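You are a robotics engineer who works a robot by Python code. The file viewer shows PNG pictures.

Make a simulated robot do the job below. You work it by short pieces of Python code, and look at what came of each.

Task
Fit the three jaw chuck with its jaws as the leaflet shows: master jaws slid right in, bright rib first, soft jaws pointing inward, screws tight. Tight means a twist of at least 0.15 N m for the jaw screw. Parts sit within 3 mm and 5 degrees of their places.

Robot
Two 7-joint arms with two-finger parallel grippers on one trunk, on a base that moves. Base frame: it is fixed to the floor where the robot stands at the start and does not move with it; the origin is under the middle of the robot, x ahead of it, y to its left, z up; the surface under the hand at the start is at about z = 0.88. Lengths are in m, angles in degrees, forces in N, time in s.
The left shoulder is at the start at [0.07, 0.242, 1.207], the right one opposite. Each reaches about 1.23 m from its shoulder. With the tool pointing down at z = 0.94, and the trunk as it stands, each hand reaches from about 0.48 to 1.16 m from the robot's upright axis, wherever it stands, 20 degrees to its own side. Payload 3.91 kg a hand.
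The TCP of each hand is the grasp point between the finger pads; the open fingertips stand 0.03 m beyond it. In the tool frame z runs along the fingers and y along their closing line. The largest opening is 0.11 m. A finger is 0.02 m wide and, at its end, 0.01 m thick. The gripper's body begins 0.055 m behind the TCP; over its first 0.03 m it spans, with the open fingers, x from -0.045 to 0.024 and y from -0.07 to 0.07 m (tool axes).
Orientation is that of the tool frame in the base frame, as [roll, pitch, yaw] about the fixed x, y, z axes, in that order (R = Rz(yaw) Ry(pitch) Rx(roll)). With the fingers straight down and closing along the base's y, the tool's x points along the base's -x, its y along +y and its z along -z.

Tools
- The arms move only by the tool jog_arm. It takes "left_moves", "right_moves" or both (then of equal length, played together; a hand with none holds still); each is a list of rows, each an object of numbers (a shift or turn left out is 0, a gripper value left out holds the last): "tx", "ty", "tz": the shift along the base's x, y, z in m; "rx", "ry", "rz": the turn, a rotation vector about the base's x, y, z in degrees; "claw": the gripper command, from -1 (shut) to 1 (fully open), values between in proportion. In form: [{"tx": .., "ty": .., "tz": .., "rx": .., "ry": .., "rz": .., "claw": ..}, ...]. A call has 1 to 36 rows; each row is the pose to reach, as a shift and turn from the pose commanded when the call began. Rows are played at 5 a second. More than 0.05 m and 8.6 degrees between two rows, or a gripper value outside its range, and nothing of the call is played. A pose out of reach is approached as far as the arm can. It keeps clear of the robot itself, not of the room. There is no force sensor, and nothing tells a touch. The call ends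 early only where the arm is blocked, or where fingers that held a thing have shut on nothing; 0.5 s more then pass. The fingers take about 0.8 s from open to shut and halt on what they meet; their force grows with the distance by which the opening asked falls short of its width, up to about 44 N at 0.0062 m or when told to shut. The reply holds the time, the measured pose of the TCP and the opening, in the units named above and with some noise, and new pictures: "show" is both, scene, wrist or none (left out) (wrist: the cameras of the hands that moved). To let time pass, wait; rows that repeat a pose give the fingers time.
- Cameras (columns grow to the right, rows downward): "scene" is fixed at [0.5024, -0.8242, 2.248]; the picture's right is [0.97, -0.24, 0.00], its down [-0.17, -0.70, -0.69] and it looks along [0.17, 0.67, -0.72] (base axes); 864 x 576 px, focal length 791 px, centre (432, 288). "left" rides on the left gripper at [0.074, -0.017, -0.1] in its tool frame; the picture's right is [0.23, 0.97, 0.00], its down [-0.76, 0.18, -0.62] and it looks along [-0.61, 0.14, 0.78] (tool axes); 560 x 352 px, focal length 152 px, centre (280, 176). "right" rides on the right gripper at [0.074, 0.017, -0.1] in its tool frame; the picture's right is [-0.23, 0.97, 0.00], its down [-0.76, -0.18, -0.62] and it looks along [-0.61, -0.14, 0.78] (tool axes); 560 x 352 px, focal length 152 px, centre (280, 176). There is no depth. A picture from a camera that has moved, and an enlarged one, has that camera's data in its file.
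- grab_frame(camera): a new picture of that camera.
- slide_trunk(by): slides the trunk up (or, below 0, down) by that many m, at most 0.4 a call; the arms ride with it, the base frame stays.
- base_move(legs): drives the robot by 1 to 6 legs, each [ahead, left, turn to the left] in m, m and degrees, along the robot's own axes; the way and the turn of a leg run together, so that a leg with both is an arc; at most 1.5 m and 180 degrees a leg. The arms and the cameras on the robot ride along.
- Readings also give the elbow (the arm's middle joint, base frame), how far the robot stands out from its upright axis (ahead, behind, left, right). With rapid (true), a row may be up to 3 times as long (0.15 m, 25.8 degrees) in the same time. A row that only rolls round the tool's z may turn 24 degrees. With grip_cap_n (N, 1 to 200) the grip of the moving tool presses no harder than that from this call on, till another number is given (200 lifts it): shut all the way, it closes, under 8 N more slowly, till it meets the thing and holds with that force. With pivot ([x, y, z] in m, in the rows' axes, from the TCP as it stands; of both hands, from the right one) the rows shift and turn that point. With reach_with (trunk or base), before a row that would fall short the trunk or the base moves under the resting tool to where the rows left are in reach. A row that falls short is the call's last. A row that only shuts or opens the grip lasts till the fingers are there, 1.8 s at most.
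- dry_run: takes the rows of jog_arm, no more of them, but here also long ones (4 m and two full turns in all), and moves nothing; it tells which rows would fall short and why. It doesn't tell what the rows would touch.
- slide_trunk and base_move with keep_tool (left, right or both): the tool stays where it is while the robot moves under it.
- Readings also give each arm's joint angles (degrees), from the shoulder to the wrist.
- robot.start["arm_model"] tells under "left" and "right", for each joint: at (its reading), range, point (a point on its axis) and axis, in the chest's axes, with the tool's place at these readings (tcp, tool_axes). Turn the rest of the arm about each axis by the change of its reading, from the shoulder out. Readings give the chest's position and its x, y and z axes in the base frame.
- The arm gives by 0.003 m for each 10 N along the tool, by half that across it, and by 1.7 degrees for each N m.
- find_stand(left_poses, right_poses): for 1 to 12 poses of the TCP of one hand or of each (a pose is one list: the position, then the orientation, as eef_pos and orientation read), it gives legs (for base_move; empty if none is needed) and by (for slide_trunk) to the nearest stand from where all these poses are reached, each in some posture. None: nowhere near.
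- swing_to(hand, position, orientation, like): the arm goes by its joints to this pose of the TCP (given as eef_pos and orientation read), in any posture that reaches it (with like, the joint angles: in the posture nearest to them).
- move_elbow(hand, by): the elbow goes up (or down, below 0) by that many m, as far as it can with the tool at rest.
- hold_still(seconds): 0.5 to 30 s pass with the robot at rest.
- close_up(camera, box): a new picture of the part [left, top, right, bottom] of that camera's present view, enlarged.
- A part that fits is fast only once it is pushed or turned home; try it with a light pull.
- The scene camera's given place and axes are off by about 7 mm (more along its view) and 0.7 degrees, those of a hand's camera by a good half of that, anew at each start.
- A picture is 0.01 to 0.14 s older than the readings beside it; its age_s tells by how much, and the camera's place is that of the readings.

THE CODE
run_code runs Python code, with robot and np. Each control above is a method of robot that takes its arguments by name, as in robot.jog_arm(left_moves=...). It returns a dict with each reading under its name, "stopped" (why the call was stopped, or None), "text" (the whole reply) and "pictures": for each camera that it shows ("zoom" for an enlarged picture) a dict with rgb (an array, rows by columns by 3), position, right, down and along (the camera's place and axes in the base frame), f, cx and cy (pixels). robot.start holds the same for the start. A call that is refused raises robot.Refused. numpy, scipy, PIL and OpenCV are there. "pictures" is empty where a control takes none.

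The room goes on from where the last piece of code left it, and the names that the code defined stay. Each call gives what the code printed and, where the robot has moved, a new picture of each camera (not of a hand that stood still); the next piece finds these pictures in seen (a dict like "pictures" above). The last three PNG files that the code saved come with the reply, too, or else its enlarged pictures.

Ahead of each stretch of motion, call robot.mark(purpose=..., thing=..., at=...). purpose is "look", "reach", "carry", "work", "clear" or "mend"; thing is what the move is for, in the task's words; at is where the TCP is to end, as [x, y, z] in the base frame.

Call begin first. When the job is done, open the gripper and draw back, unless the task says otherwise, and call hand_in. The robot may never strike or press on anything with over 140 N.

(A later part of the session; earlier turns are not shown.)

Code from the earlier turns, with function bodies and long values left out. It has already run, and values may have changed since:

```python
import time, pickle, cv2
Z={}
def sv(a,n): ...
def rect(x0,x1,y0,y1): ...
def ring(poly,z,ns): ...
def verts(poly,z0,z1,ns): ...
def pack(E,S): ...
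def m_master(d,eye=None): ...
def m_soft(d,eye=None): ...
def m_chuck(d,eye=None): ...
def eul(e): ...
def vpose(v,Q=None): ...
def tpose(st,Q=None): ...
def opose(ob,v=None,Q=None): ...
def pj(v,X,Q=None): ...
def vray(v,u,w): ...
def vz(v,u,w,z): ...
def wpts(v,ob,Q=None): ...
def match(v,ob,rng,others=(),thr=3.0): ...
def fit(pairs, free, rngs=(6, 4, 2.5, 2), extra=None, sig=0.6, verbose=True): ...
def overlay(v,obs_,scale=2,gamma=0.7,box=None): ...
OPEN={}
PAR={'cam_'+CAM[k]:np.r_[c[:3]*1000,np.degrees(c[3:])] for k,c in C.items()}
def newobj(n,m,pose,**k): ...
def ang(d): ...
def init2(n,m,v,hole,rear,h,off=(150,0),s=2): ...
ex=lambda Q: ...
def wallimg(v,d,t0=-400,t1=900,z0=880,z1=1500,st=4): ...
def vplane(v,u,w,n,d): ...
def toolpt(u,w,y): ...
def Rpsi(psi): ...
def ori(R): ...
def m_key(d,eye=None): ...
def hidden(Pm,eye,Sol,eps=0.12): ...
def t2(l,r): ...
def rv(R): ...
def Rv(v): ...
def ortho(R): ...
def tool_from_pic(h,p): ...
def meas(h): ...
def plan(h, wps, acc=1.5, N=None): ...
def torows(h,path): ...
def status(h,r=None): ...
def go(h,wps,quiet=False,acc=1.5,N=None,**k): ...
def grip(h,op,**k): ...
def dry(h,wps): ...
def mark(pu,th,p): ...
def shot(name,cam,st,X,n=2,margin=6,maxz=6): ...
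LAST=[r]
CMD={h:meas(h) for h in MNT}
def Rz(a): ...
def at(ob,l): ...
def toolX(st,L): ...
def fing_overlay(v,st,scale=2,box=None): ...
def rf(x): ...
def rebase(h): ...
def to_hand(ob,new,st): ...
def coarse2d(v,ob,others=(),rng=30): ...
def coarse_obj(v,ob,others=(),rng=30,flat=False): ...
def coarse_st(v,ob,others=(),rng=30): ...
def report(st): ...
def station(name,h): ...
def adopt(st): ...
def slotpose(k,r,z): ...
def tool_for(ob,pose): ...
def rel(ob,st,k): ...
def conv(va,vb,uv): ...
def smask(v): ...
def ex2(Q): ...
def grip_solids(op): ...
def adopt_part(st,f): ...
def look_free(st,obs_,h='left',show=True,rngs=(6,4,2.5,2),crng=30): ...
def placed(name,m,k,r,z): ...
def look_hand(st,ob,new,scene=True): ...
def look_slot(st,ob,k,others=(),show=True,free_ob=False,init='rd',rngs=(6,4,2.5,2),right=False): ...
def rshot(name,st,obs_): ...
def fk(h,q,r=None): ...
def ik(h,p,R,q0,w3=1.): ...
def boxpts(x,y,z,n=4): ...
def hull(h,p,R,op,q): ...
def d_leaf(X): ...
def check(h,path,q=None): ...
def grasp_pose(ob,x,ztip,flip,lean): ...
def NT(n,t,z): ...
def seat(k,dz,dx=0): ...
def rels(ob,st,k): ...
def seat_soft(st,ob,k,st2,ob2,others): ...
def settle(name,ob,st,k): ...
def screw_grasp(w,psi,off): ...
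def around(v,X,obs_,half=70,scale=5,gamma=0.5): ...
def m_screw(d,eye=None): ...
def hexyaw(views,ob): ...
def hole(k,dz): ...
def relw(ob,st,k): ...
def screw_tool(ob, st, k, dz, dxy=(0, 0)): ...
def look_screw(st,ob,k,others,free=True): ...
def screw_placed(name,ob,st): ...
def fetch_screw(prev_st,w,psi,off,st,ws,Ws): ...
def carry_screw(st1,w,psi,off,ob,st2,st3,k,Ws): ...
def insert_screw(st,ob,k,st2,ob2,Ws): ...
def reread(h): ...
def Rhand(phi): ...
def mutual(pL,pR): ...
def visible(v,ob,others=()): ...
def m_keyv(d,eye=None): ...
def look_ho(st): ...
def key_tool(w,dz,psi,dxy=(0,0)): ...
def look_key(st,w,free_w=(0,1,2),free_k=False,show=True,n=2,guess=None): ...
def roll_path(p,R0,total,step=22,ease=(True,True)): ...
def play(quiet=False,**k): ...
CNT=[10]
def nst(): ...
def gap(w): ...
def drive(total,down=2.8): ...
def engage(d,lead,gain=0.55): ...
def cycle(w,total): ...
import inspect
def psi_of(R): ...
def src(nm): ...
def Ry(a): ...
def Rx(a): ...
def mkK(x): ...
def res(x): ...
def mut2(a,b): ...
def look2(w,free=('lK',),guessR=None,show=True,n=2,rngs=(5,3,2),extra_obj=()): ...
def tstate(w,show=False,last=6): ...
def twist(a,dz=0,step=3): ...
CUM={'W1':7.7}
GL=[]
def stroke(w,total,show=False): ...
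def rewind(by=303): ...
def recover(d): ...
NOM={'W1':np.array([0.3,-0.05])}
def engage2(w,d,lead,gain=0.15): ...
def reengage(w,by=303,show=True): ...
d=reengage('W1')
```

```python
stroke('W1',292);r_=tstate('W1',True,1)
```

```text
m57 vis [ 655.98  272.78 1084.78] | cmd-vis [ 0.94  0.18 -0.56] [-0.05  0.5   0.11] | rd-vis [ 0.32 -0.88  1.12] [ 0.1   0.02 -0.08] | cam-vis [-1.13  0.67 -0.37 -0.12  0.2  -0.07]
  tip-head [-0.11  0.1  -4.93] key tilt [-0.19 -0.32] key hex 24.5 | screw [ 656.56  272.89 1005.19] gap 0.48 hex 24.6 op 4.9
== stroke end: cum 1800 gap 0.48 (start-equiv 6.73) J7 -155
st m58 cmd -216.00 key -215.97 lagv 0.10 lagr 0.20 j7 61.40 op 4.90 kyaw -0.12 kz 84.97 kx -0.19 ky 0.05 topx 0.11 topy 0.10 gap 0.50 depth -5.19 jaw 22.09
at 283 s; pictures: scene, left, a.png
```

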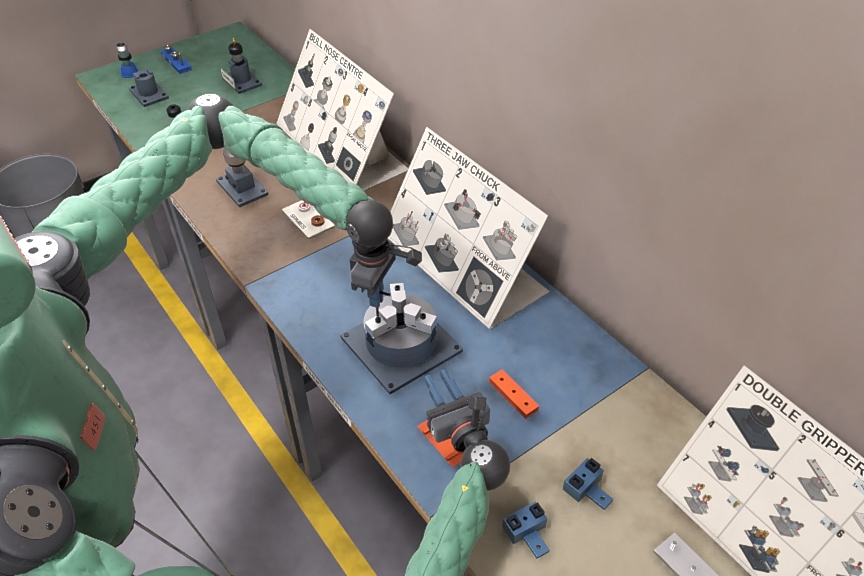

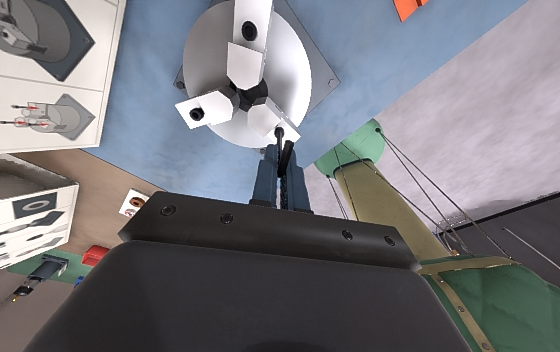

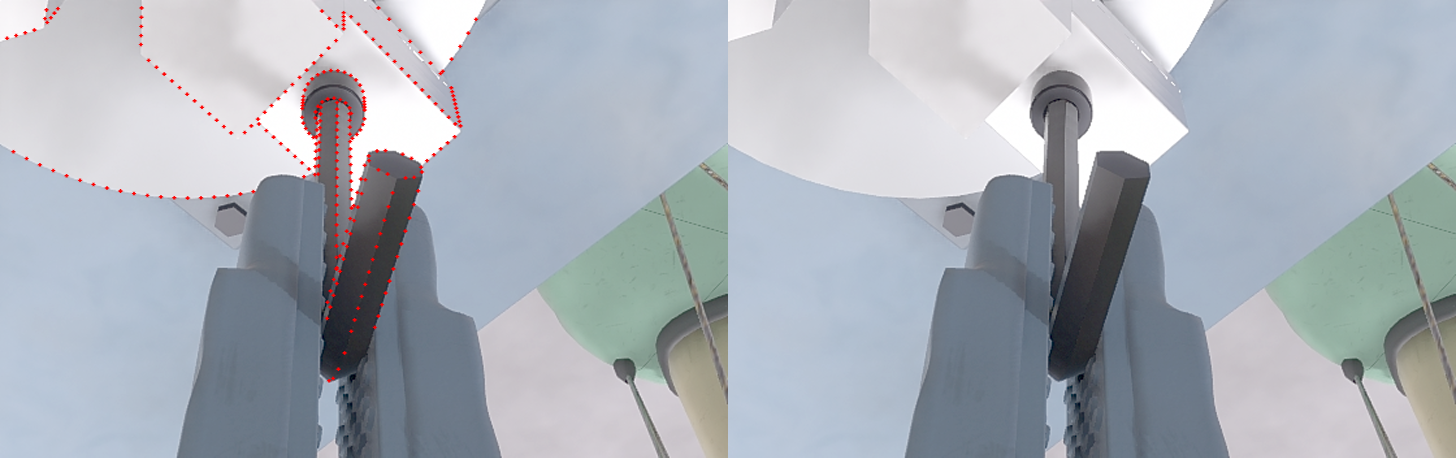

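```python
w='W1';PAR['lK'][2]=84.6
hx=ang(opose('lK','m%d'%CNT[0])[1][:,0])%60;mark('work','jaw screw',CMD['left'][0])
rewind(123);PAR[w][5]=hx;d=look_key(nst(),w,free_w=(0,1),show=False)
assert -0.2<d[2]<4 and np.hypot(*d[:2])<1.3,d
hc=CMD['left'][0][2]-PAR['lK'][2]-PAR[w][2];d[2]=(d[2]+hc)/2
engage2(w,d,3,gain=0.3);CUM[w]+=8;r_=tstate(w,True,2)
```

```text
m59 vis [ 655.68  272.5  1091.73] | cmd-vis [1.24 0.46 0.79] [-0.05 -0.07  0.03] | rd-vis [-0.98 -0.5   0.17] [ 0.07  0.13 -0.07] | cam-vis [-0.61 -1.16  0.4  -0.08 -0.02 -0.  ]
  tip-head [-0.51 -0.35  1.91] key tilt [0.12 0.17] key hex 27.1 | screw [ 656.13  272.73 1005.22] gap 0.50 hex 24.0 op 4.9
st m58 cmd -216.00 key -215.97 lagv 0.10 lagr 0.20 j7 61.40 op 4.90 kyaw -0.12 kz 84.97 kx -0.19 ky 0.05 topx 0.11 topy 0.10 gap 0.50 depth -5.19 jaw 22.09
st m60 cmd -104.00 key -103.63 lagv -0.23 lagr -0.10 j7 61.50 op 4.90 kyaw -0.13 kz 84.61 kx -0.47 ky 0.12 topx 0.15 topy 0.08 gap 0.46 depth -0.54 jaw 21.95
at 288 s; pictures: scene, right, left, a.png
```

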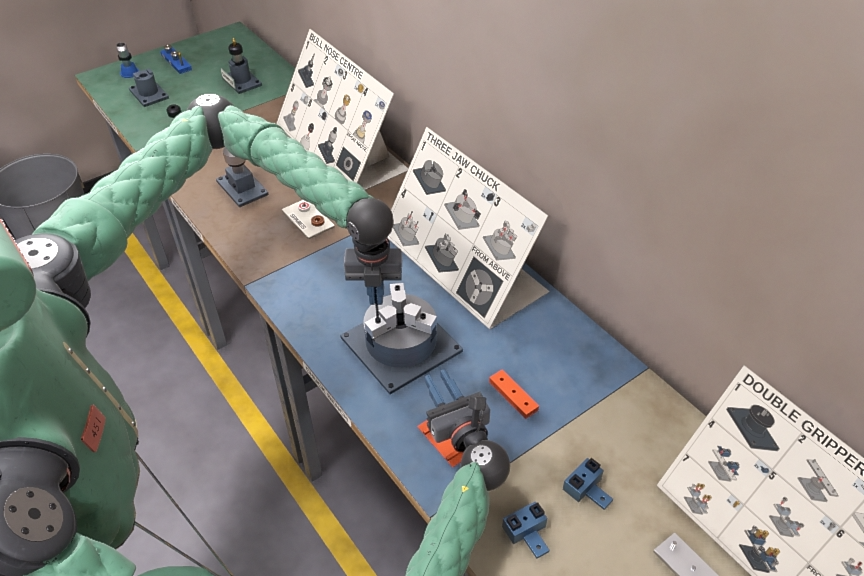

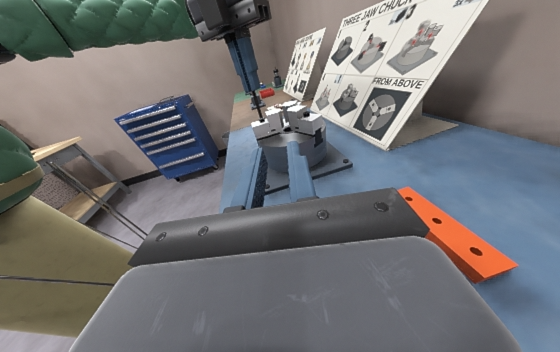

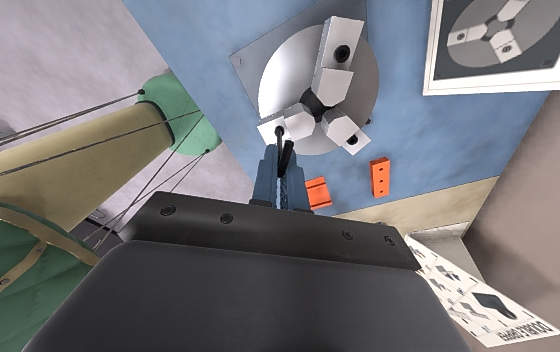

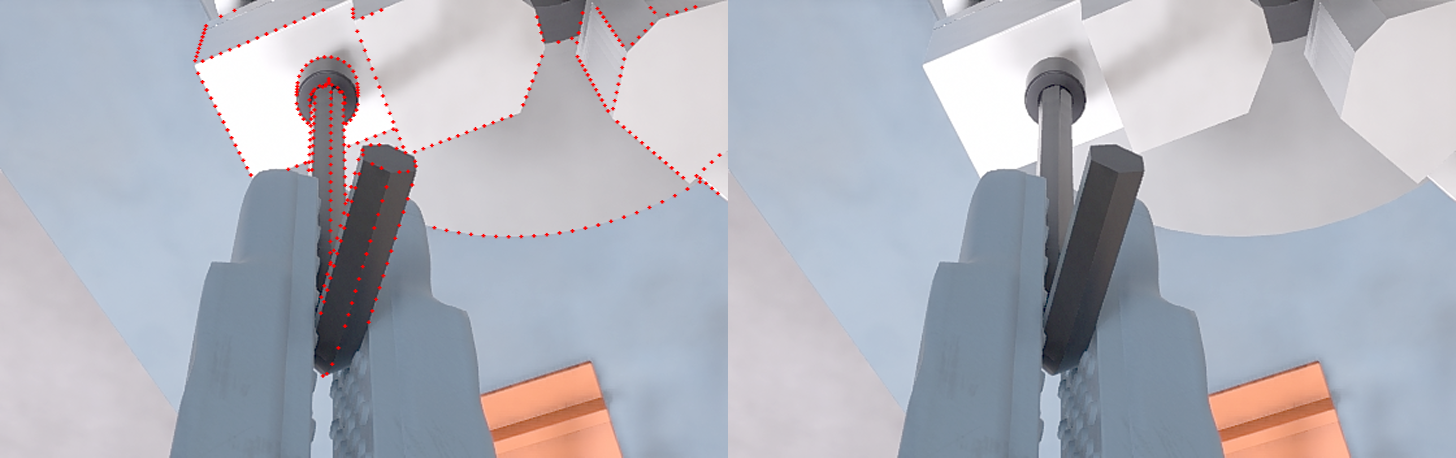

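```python
d=look_key(nst(),'W1');rel('J1',None,1);print(CMD['left'][0])
```

```text
m61 vis [ 656.08  272.98 1089.24] | cmd-vis [ 0.35 -0.3  -2.83] [ 0.02  0.03 -0.24] | rd-vis [-0.58 -1.18  0.96] [-0.08  0.06 -0.14] | cam-vis [-0.74 -0.32 -0.08 -0.11 -0.01 -0.04]
  tip-head [ 0.01 -0.24 -0.56] key tilt [0.04 0.46] key hex 16.4 | screw [ 656.12  272.71 1005.19] gap 0.48 hex 24.0 op 4.9
J1 slot 1 r 55.43 lat 0.31 z 6.78 rot [ 0.    0.   -0.87]
[ 656.4308  272.6784 1086.4146]
at 288 s; pictures: a.png
```

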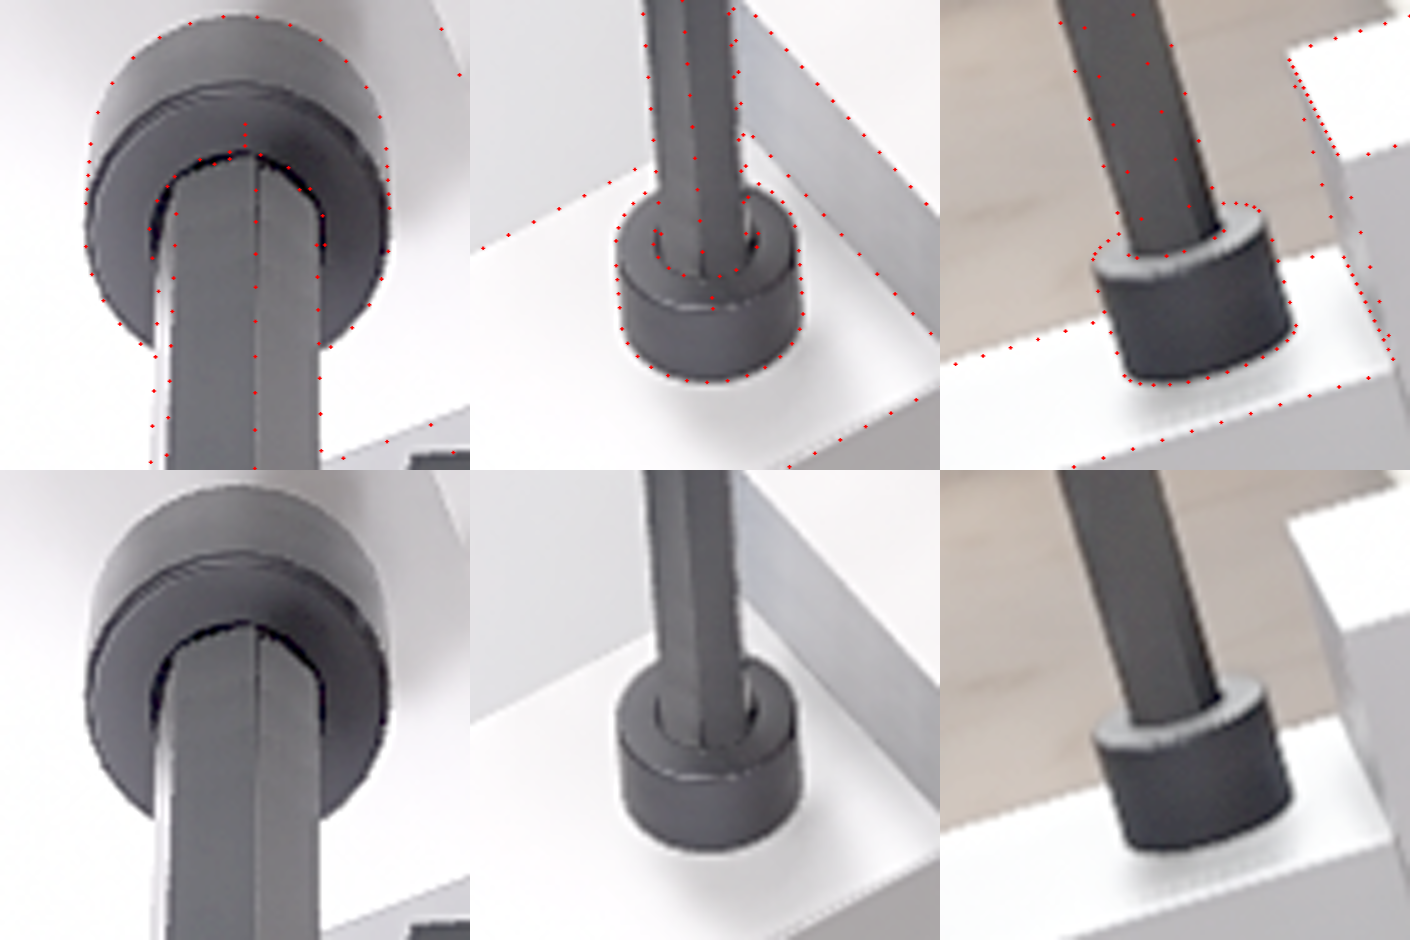

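```python
recover(np.array([-0.05,-0.4,0]));r_=tstate('W1',True,2);print(CMD['left'][0])
```

```text
st m60 cmd -104.00 key -103.63 lagv -0.23 lagr -0.10 j7 61.50 op 4.90 kyaw -0.13 kz 84.61 kx -0.47 ky 0.12 topx 0.15 topy 0.08 gap 0.46 depth -0.54 jaw 21.95
st m62 cmd -104.00 key -103.47 lagv -0.37 lagr -0.20 j7 61.80 op 4.90 kyaw -0.16 kz 84.68 kx -0.46 ky 0.12 topx 0.14 topy 0.09 gap 0.45 depth -3.85 jaw 21.95
[ 656.4658  272.9584 1086.1146]
at 289 s; pictures: scene, right, left, a.png
```

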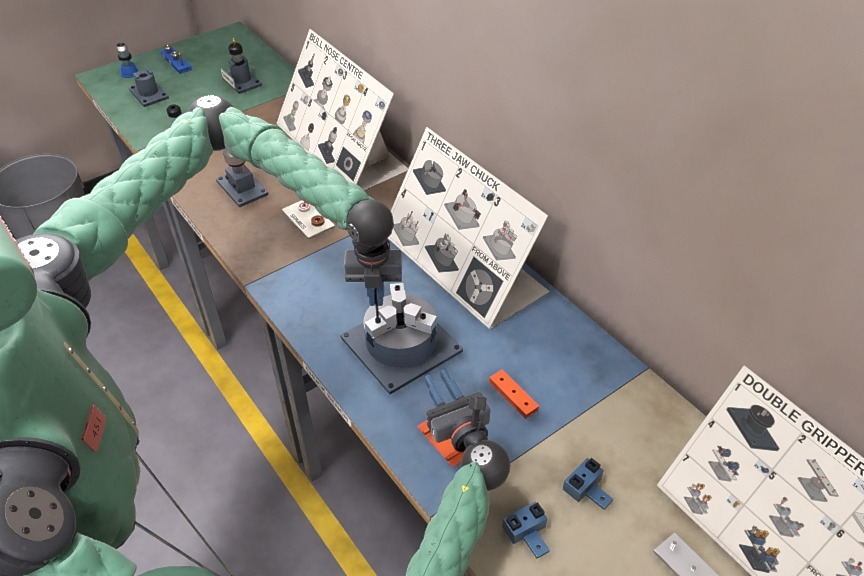

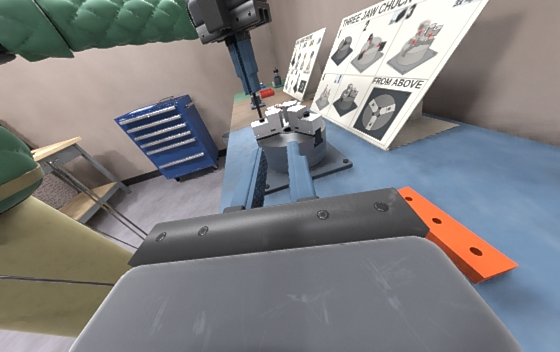

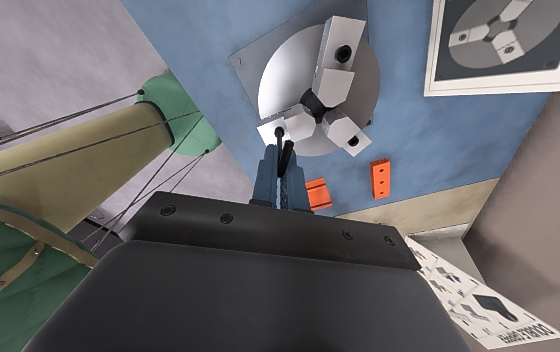

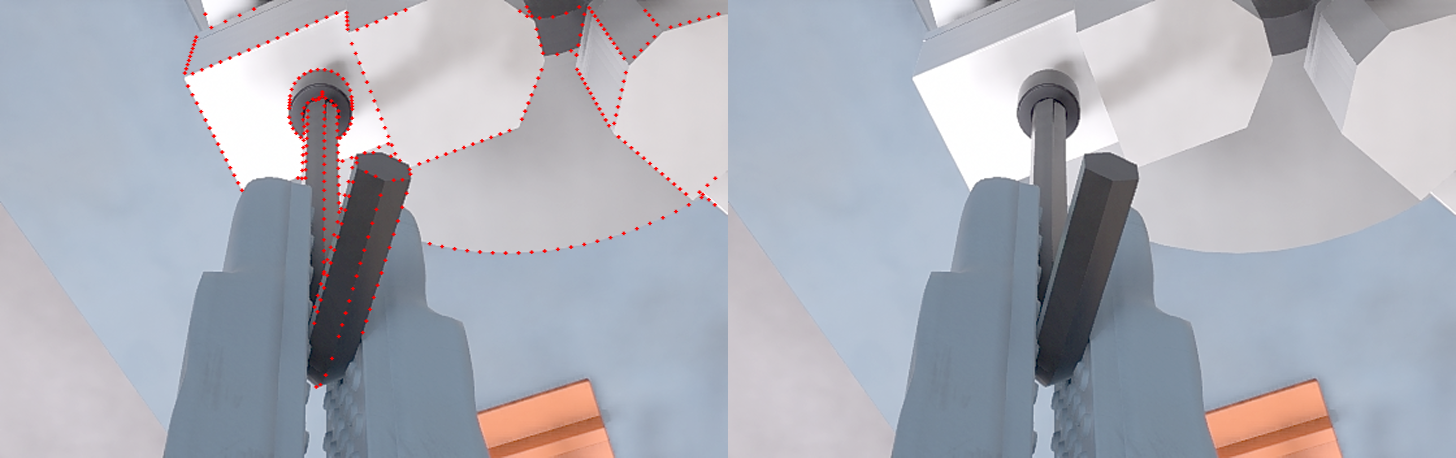

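```python
def twist(a,dp=(0,0,0),step=8):
    p0,R0=CMD['left'];n=int(np.ceil(abs(a)/step))
    play(left=[(p0+np.array(dp)*i/n,Rz(-a*i/n)@R0,0) for i in range(1,n+1)],quiet=True)
mark('work','jaw screw',CMD['left'][0])
inw=Rz(22.8)@[1,0,0]
for i,a in enumerate([14,8,8,8,8,8,8]):
    twist(a,(inw*1.0+[0,0,-.7]) if i==0 else (0,0,0));CUM['W1']+=a;r_=tstate('W1',True,1);print('cum',CUM['W1'])
    if r_['kyaw']<-0.6 or r_['lagv']<-0.75: break
rel('J1',None,1)
```

```text
st m63 cmd -118.00 key -115.52 lagv -0.44 lagr -0.50 j7 61.70 op 5.40 kyaw -2.04 kz 84.61 kx -0.61 ky -0.12 topx 0.07 topy 0.20 gap 0.52 depth -3.82 jaw 21.84
cum 1821.7
J1 slot 1 r 55.08 lat 0.34 z 6.78 rot [ 0.    0.   -0.95]
at 290 s; pictures: scene, left, a.png
```

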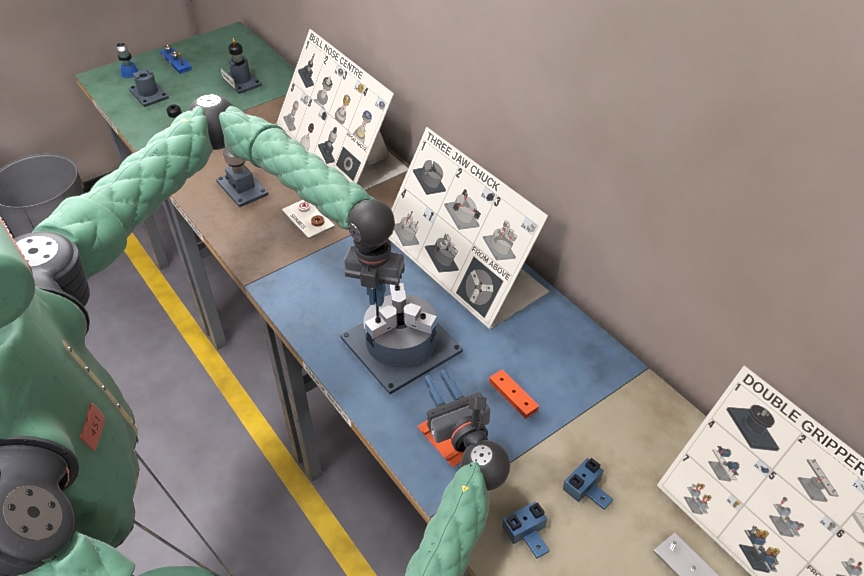

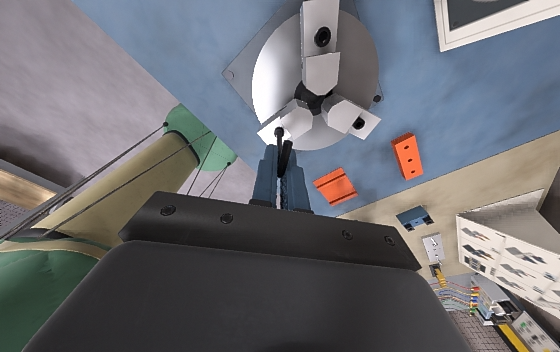

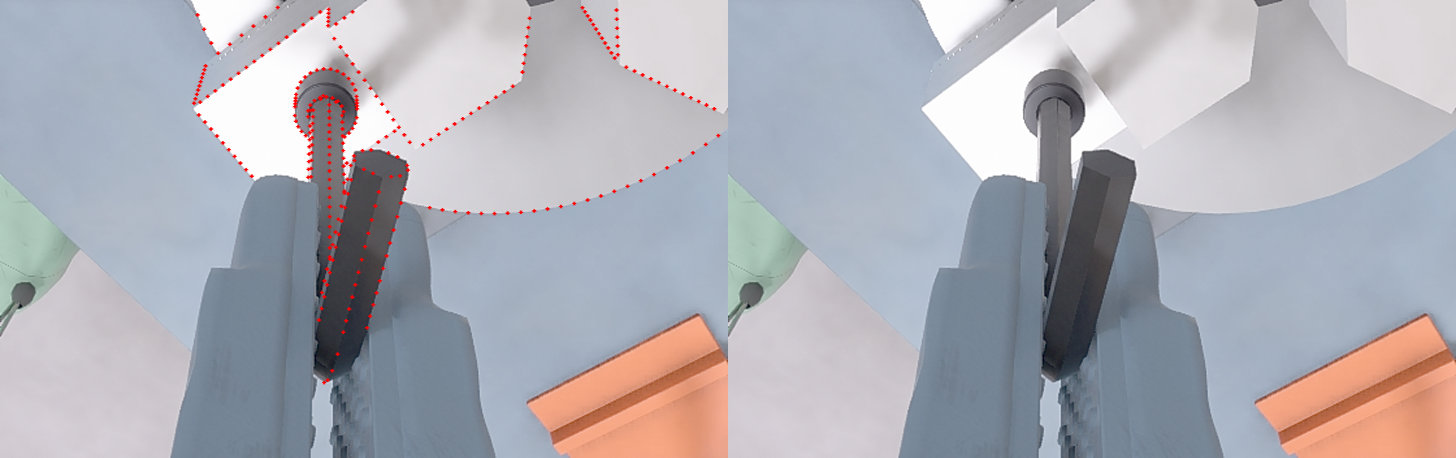

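```python
twist(4);CUM['W1']+=4;r_=tstate('W1',True,3)
```

```text
st m62 cmd -104.00 key -103.47 lagv -0.37 lagr -0.20 j7 61.80 op 4.90 kyaw -0.16 kz 84.68 kx -0.46 ky 0.12 topx 0.14 topy 0.09 gap 0.45 depth -3.85 jaw 21.95
st m63 cmd -118.00 key -115.52 lagv -0.44 lagr -0.50 j7 61.70 op 5.40 kyaw -2.04 kz 84.61 kx -0.61 ky -0.12 topx 0.07 topy 0.20 gap 0.52 depth -3.82 jaw 21.84
st m64 cmd -122.00 key -118.53 lagv -0.78 lagr -0.90 j7 62.00 op 5.40 kyaw -2.69 kz 84.57 kx -0.60 ky -0.26 topx 0.08 topy 0.24 gap 0.53 depth -3.79 jaw 21.86
at 290 s; pictures: scene, right, left, a.png
```

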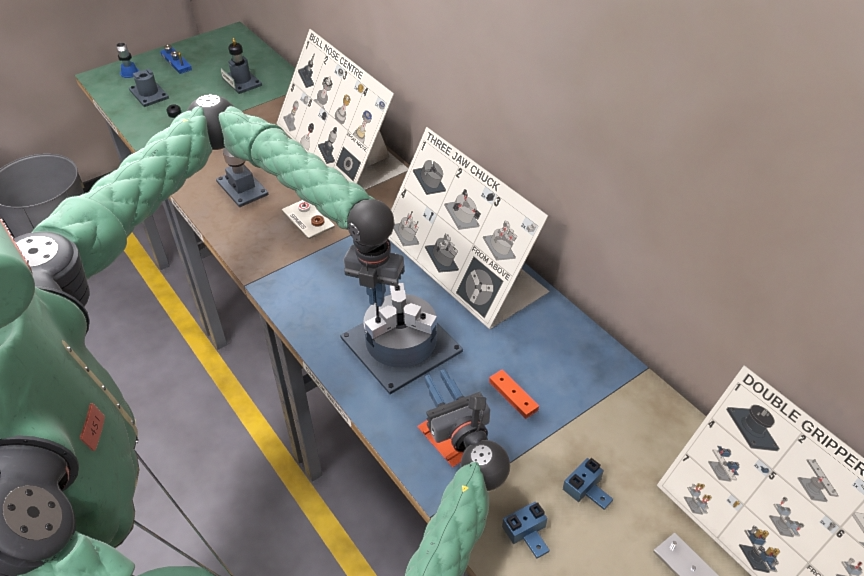

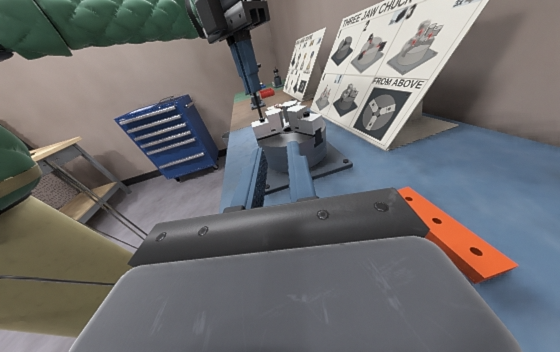

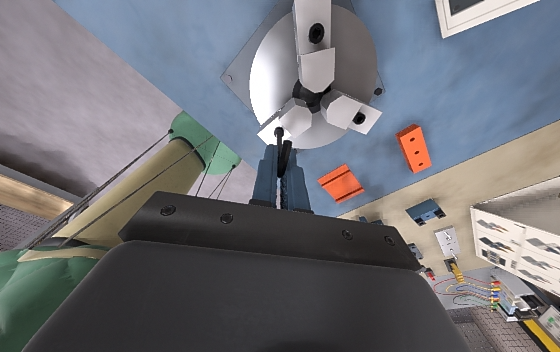

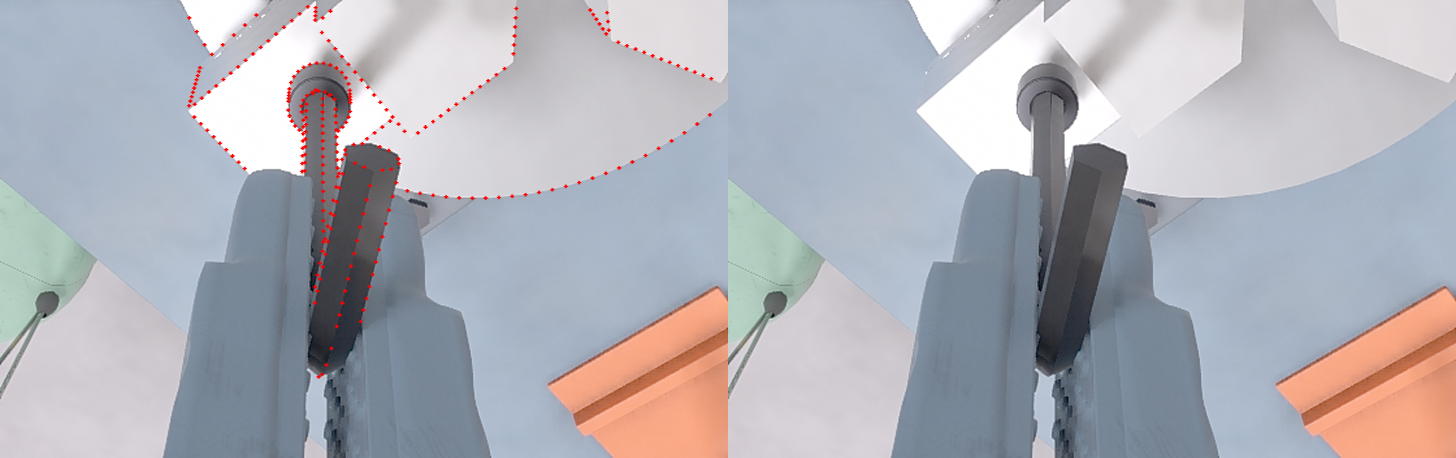

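```python
twist(5);CUM['W1']+=5;r_=tstate('W1',True,4)
```

```text
st m62 cmd -104.00 key -103.47 lagv -0.37 lagr -0.20 j7 61.80 op 4.90 kyaw -0.16 kz 84.68 kx -0.46 ky 0.12 topx 0.14 topy 0.09 gap 0.45 depth -3.85 jaw 21.95
st m63 cmd -118.00 key -115.52 lagv -0.44 lagr -0.50 j7 61.70 op 5.40 kyaw -2.04 kz 84.61 kx -0.61 ky -0.12 topx 0.07 topy 0.20 gap 0.52 depth -3.82 jaw 21.84
st m64 cmd -122.00 key -118.53 lagv -0.78 lagr -0.90 j7 62.00 op 5.40 kyaw -2.69 kz 84.57 kx -0.60 ky -0.26 topx 0.08 topy 0.24 gap 0.53 depth -3.79 jaw 21.86
st m65 cmd -127.00 key -122.67 lagv -0.57 lagr -0.60 j7 61.80 op 5.50 kyaw -3.77 kz 84.18 kx -0.89 ky -0.47 topx 0.18 topy 0.24 gap 0.50 depth -3.39 jaw 21.82
at 291 s; pictures: scene, right, left, a.png
```

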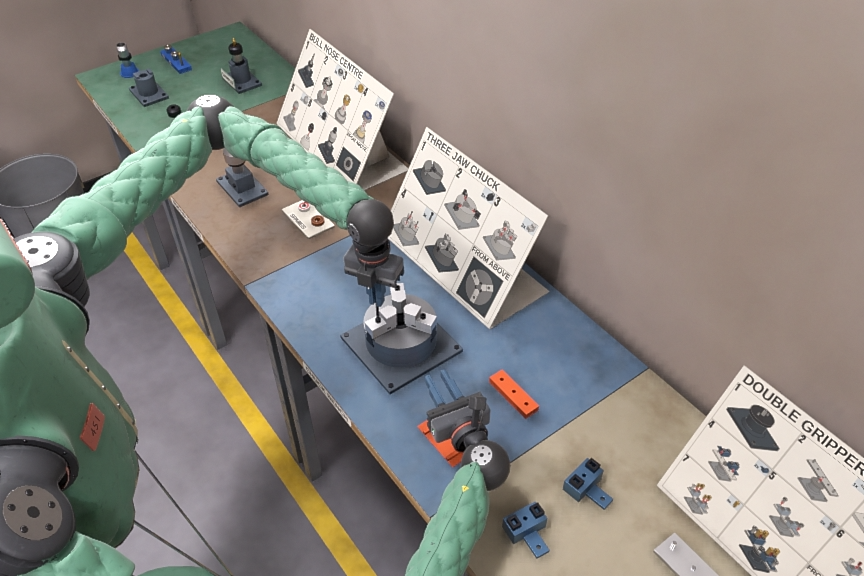

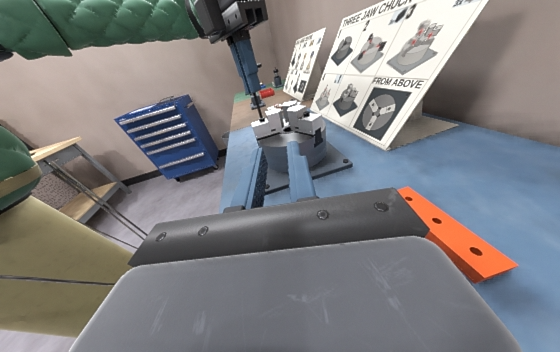

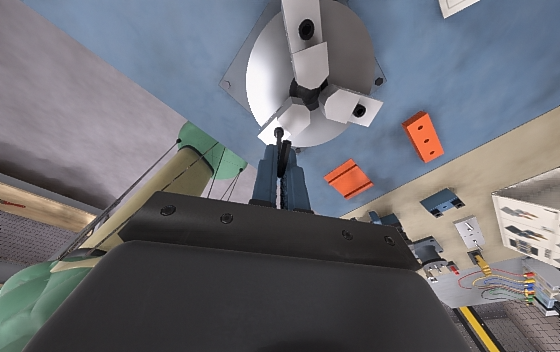

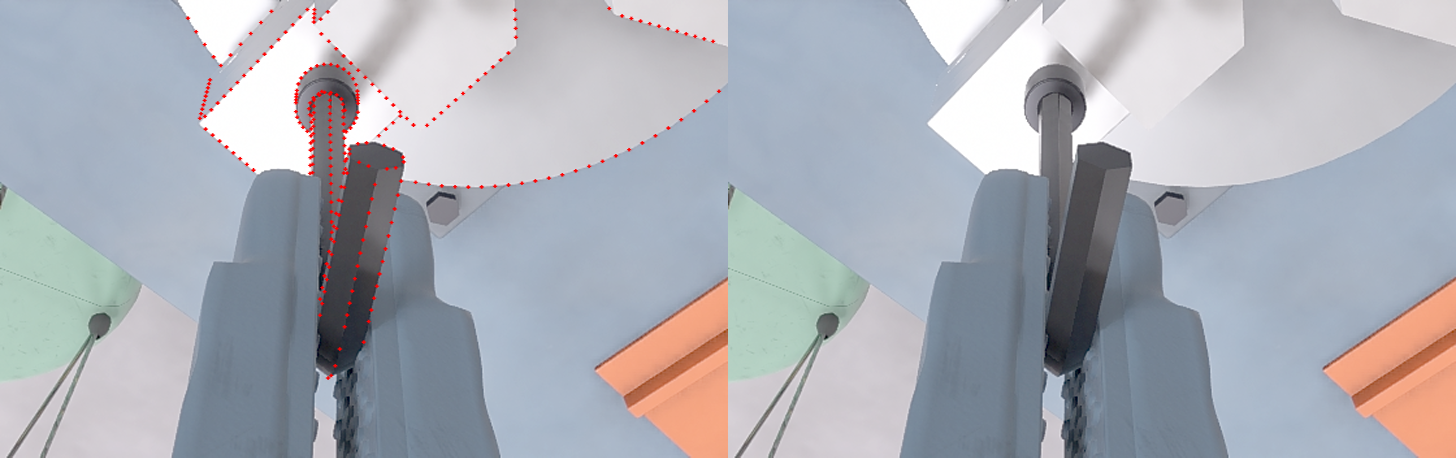

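```python
def rectify(v,xplane,ys,zs):
    t,R=tpose(Z[v]['hold']);Y,Zz=np.meshgrid(ys,zs);X=np.stack([np.full(Y.size,xplane),Y.ravel(),Zz.ravel()],1)
    uv=pj(v,X@R.T+t).astype(np.float32)-.5
    return cv2.remap(Z[v]['rgb'].astype(np.float32),uv[:,0].reshape(Y.shape),uv[:,1].reshape(Y.shape),cv2.INTER_CUBIC)
ys=np.arange(-20,20,.05);zs=np.arange(32,-18,-.1)
from scipy.ndimage import gaussian_filter1d as gf
ims=[]
for s in ['m34','m35','m36','m43','m58','m62','m63','m64','m65']:
    a=rectify(s+'_k',9.5,ys,zs);ims.append(a);out=[]
    for (z0,z1),(y0,y1) in(((-8,3),(-19,-14)),((12,24),(-15,-10)),((-14,-6),(14,19.5))):
        pr=a[(zs>z0)&(zs<z1)].mean(0);g=np.linalg.norm(gf(pr,3,axis=0,order=1),axis=1);m=(ys>y0)&(ys<y1);i=np.flatnonzero(m)[np.argmax(g[m])];wv=np.maximum(g[i-12:i+13]-g[i]*.5,0);out.append((ys[i-12:i+13]*wv).sum()/wv.sum())
    print(s,np.round(out,2),OPEN[s])
sv((255*(np.clip(np.hstack([ims[5],ims[8]]),0,255)/255)**.6).astype(np.uint8),'a.png')
```

```text
m34 [-17.35 -13.46  17.56] 5.4
m35 [-17.36 -14.4   17.54] 5.4
m36 [-17.37 -14.41  17.6 ] 5.3
m43 [-17.36 -14.27  17.67] 4.8999999999999995
m58 [-17.34 -13.87  17.65] 4.8999999999999995
m62 [-17.35 -14.31  17.68] 4.8999999999999995
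m63 [-17.36 -14.27  17.7 ] 5.4
m64 [-17.38 -14.28  17.71] 5.4
m65 [-17.41 -14.35  17.75] 5.5
at 291 s; pictures: a.png
```

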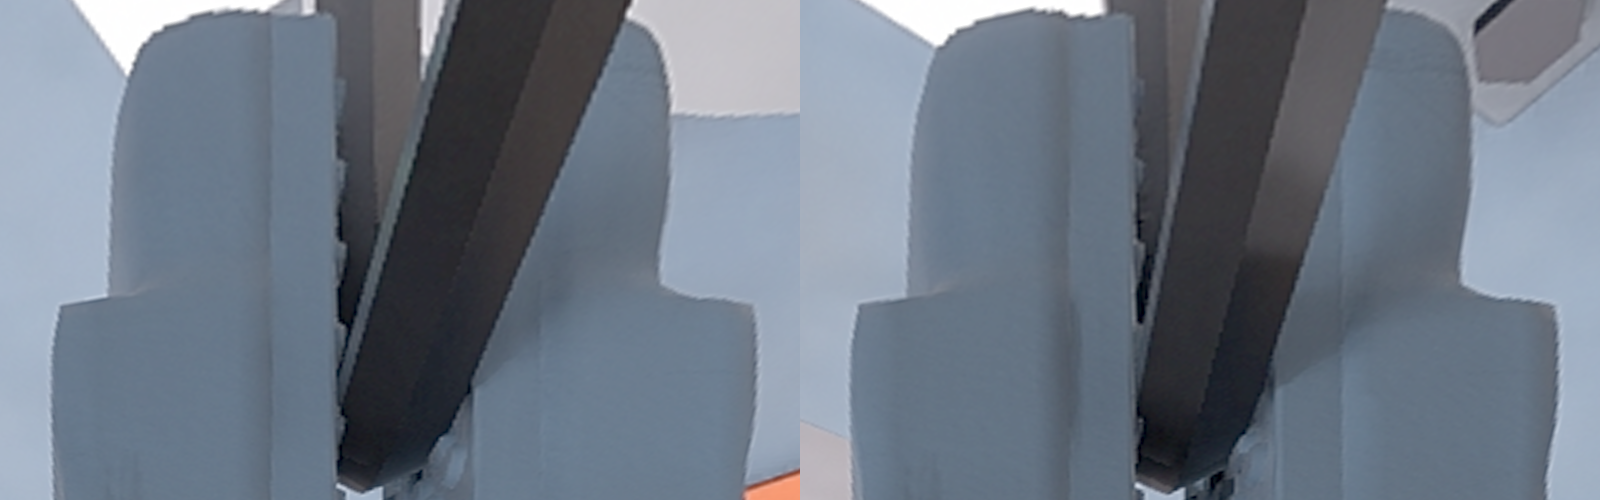

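```python
p0,R0=CMD['left']
PAR['lK'][:]=[-0.8,-0.25,84.3,PAR['lK'][3]*.7,PAR['lK'][4],-2.8];print(PAR['lK'])
T=key_tool('W0',3.5,82.6,(0.15,0.2));mark('reach','jaw screw',T['p'])
print('roll clearance');check('left',[(T['p']-[0,0,14],Rpsi(a),0) for a in np.arange(100,-215,-15)])
R1=Rz(3)@R0
sv_=CMD['left'];CMD['left']=(p0+[0,0,7],R1)
mid=(p0+T['p'])/2;mid[2]=p0[2]+27
rest=plan('left',[dict(p=p0+[0,0,24],R=Rz(20)@R1,v=12,b=10),dict(p=mid,R=Rpsi(-20),b=10),dict(p=T['p']+[0,0,11],R=Rz(-14)@T['R'],b=8),dict(p=T['p'],R=T['R'],v=5)],acc=1.5);CMD['left']=sv_
pth=[(p0,Rz(2.5)@R0,0),(p0+[0,0,3],R1,0),(p0+[0,0,7],R1,0)]+rest
print(len(pth),check('left',pth),min(mutual(pth,[(*CMD['right'],22)]*len(pth))))
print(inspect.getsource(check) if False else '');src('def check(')
```

```text
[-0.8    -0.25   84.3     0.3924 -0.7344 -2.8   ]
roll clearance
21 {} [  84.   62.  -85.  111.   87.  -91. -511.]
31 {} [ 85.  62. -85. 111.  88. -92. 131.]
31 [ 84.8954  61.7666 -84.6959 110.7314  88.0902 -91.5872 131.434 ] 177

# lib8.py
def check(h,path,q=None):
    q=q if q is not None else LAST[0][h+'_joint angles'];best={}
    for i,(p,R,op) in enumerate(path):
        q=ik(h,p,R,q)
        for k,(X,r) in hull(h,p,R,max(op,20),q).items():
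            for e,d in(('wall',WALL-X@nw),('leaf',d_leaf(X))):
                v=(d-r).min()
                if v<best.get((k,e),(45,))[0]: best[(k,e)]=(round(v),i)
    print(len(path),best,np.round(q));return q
at 291 s; pictures: none, as the robot has not moved
```

```python
play(left=pth);PAR['W0'][2]=1011.3
r_=tstate('W0',False,1);d=look_key(nst(),'W0');print(PAR['lK'],CMD['left'][0]);rel('J1',None,1);rel('J0',None,0)
```

```text
left tcp [ 712.89  348.41 1099.41] psi 82.66 err [-1.73 -0.03  0.24] [-0.32  0.23  0.06] op 5.1 J [84.9, 62.4, -83.5, 112.6, 88.4, -92.4, 132.6] rd-cam [-1.  -1.5  0.7]
st m66 cmd 82.60 key 83.94 lagv 0.03 lagr 0.10 j7 50.00 op 5.10 kyaw -1.37 kz 84.32 kx -0.49 ky -0.31 topx 0.20 topy 0.09 gap 6.84 depth 2.65 jaw -97.04
m67 vis [ 713.3   348.71 1098.62] | cmd-vis [ 1.32 -0.27  0.56] [ 0.32 -0.13  0.02] | rd-vis [-1.4  -1.81  1.48] [ 0.14 -0.   -0.08] | cam-vis [-0.41 -0.3   0.8   0.01  0.1   0.08]
  tip-head [-1.4  -0.21  2.64] key tilt [-0.23 -0.13] key hex 23.9 | screw [ 714.9   348.9  1011.65] gap 6.85 hex 22.4 op 5.1
[-0.493  -0.3115 84.3244  0.3009 -0.4896 -1.3653] [ 714.6226  348.4438 1099.172 ]
J1 slot 1 r 54.98 lat 0.36 z 6.78 rot [ 0.    0.   -0.97]
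J0 slot 0 r 55.16 lat 0.64 z 6.87 rot [0.   0.   0.15]
at 298 s; pictures: scene, left, a.png
```

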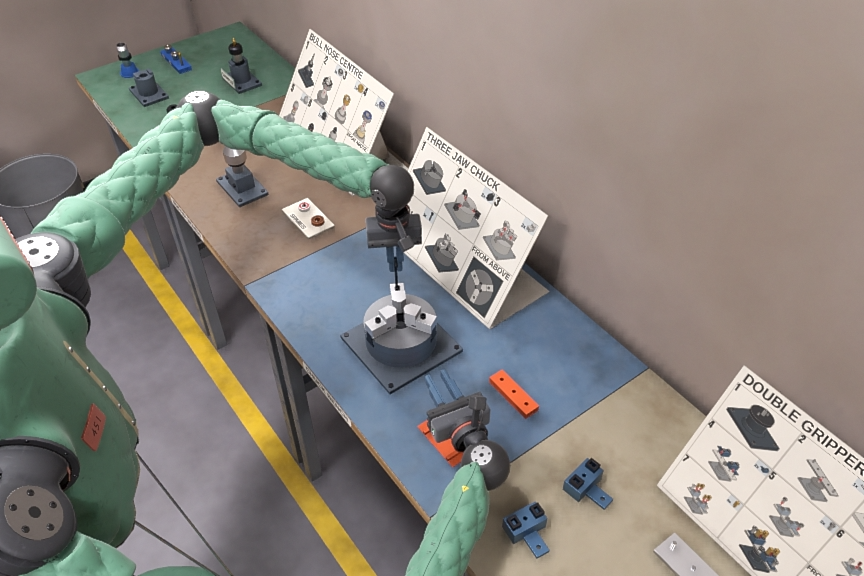

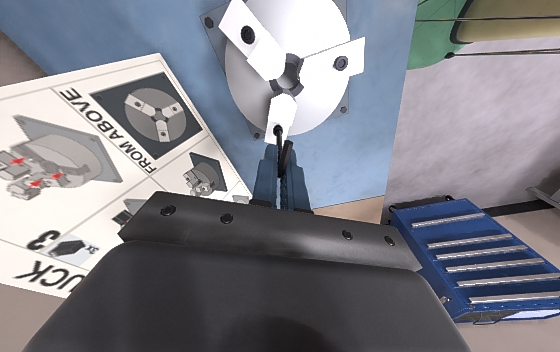

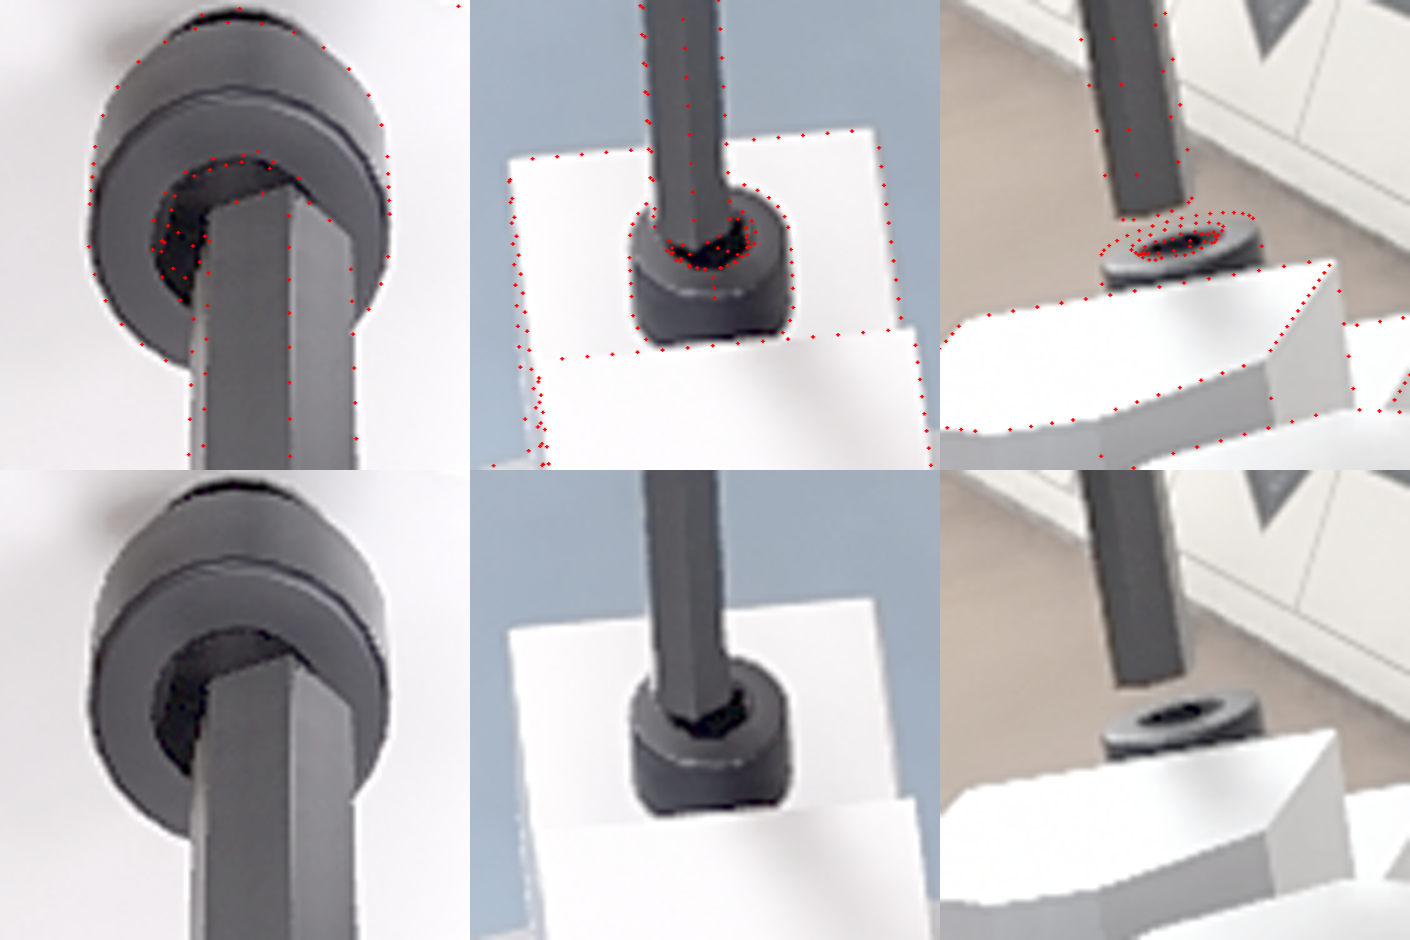

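```python
PAR['W0'][2]=1011.35
p0,R0=CMD['left'];nom=PAR['W0'][:2]-(R0@PAR['lK'][:3])[:2]+[0.45,0.2];print(nom-p0[:2])
mark('work','jaw screw',[*nom,p0[2]-7])
play(left=[(np.r_[nom,p0[2]-1.2],Rz(1)@R0,0),(np.r_[nom,p0[2]-2.0],Rz(1.5)@R0,0)],quiet=True)
d=look_key(nst(),'W0',free_w=(0,1));print(CMD['left'][0])
```

```text
[0.3506 0.2072]
m68 vis [ 714.24  348.73 1096.27] | cmd-vis [ 0.73 -0.08  0.9 ] [0.48 0.11 0.25] | rd-vis [-0.54 -1.53  0.63] [0.08 0.15 0.04] | cam-vis [-0.02 -1.01  0.55  0.04  0.08  0.04]
  tip-head [-0.14 -0.53  0.6 ] key tilt [-0.45  0.02] key hex 25.2 | screw [ 714.9   349.01 1011.35] gap 6.54 hex 22.4 op 5.1
[ 714.9732  348.651  1097.172 ]
at 298 s; pictures: scene, a.png
```

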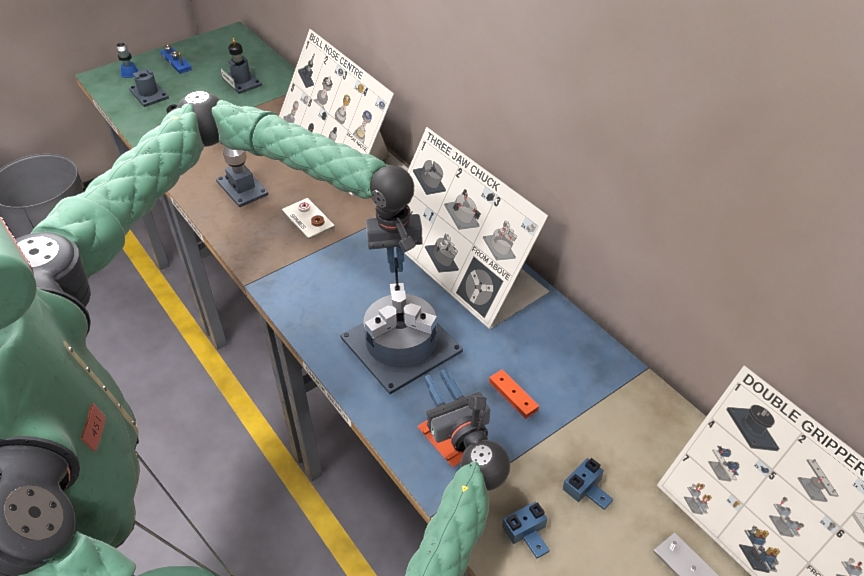

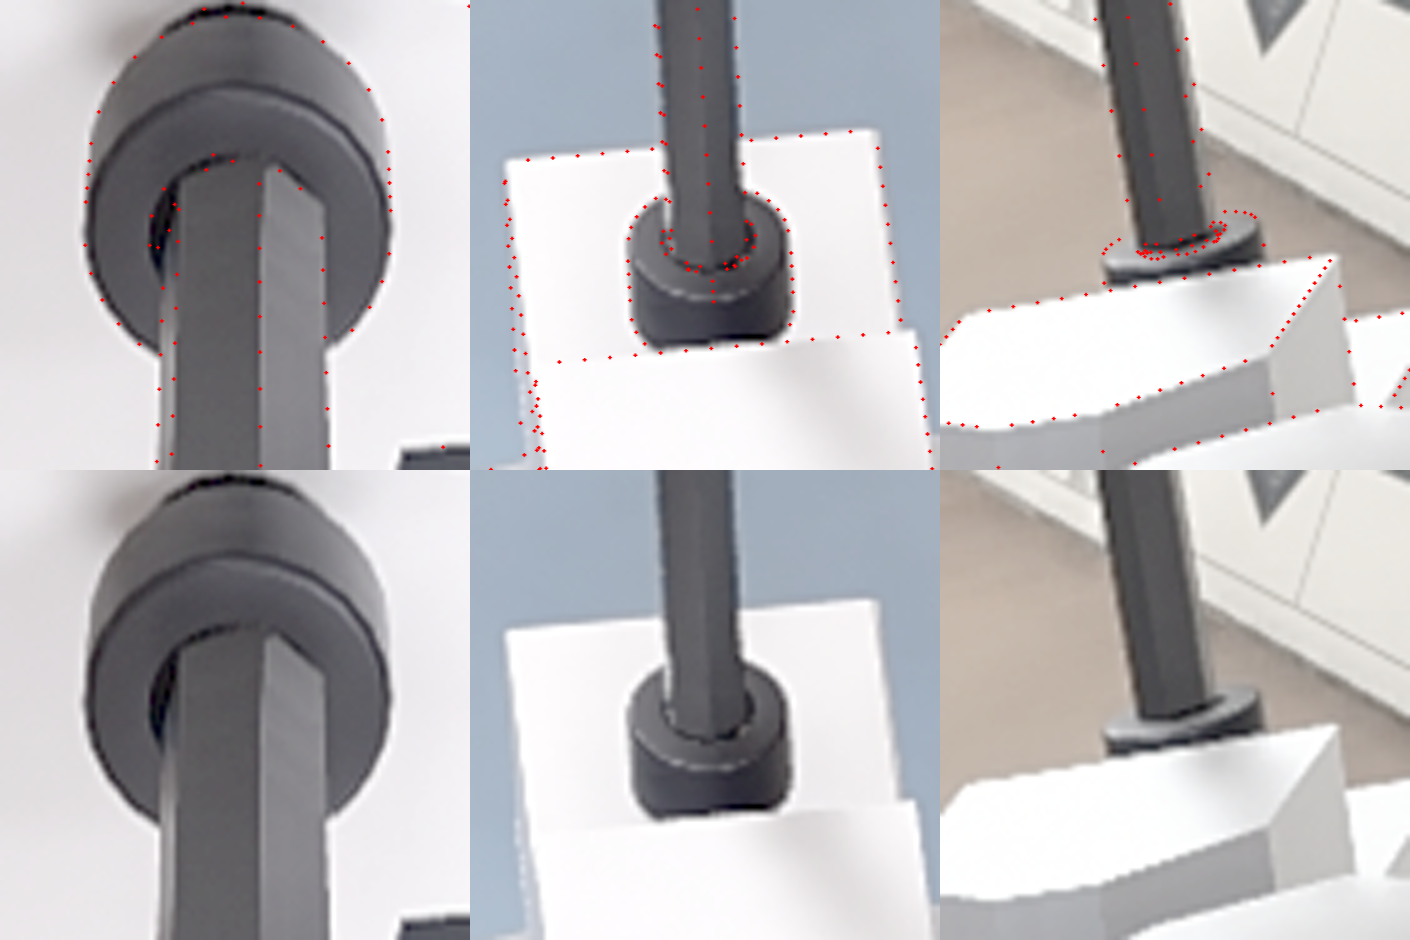

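```python
NOM['W0']=np.array([0.27,0.06]);d[2]=1.0
engage2('W0',d,3,gain=0.0);CUM['W0']=8.0;d=look_key(nst(),'W0');print(CMD['left'][0],psi_of(CMD['left'][1]),LAST[0]['left_joint angles'])
```

```text
m69 vis [ 714.62  349.25 1091.44] | cmd-vis [ 0.55 -0.18  0.93] [ 0.45 -0.09 -0.1 ] | rd-vis [-0.52 -0.95  0.96] [ 0.07  0.03 -0.1 ] | cam-vis [-0.34  0.11  1.07  0.16  0.03  0.09]
  tip-head [ 0.15  0.02 -4.18] key tilt [-0.33  0.06] key hex 14.6 | screw [ 714.79  348.95 1011.29] gap 6.49 hex 22.4 op 5.1
[ 715.169   349.0717 1092.372 ] 73.10000000000008 [84.0, 62.4, -83.6, 112.3, 87.7, -91.5, 123.0]
at 300 s; pictures: scene, left, a.png
```

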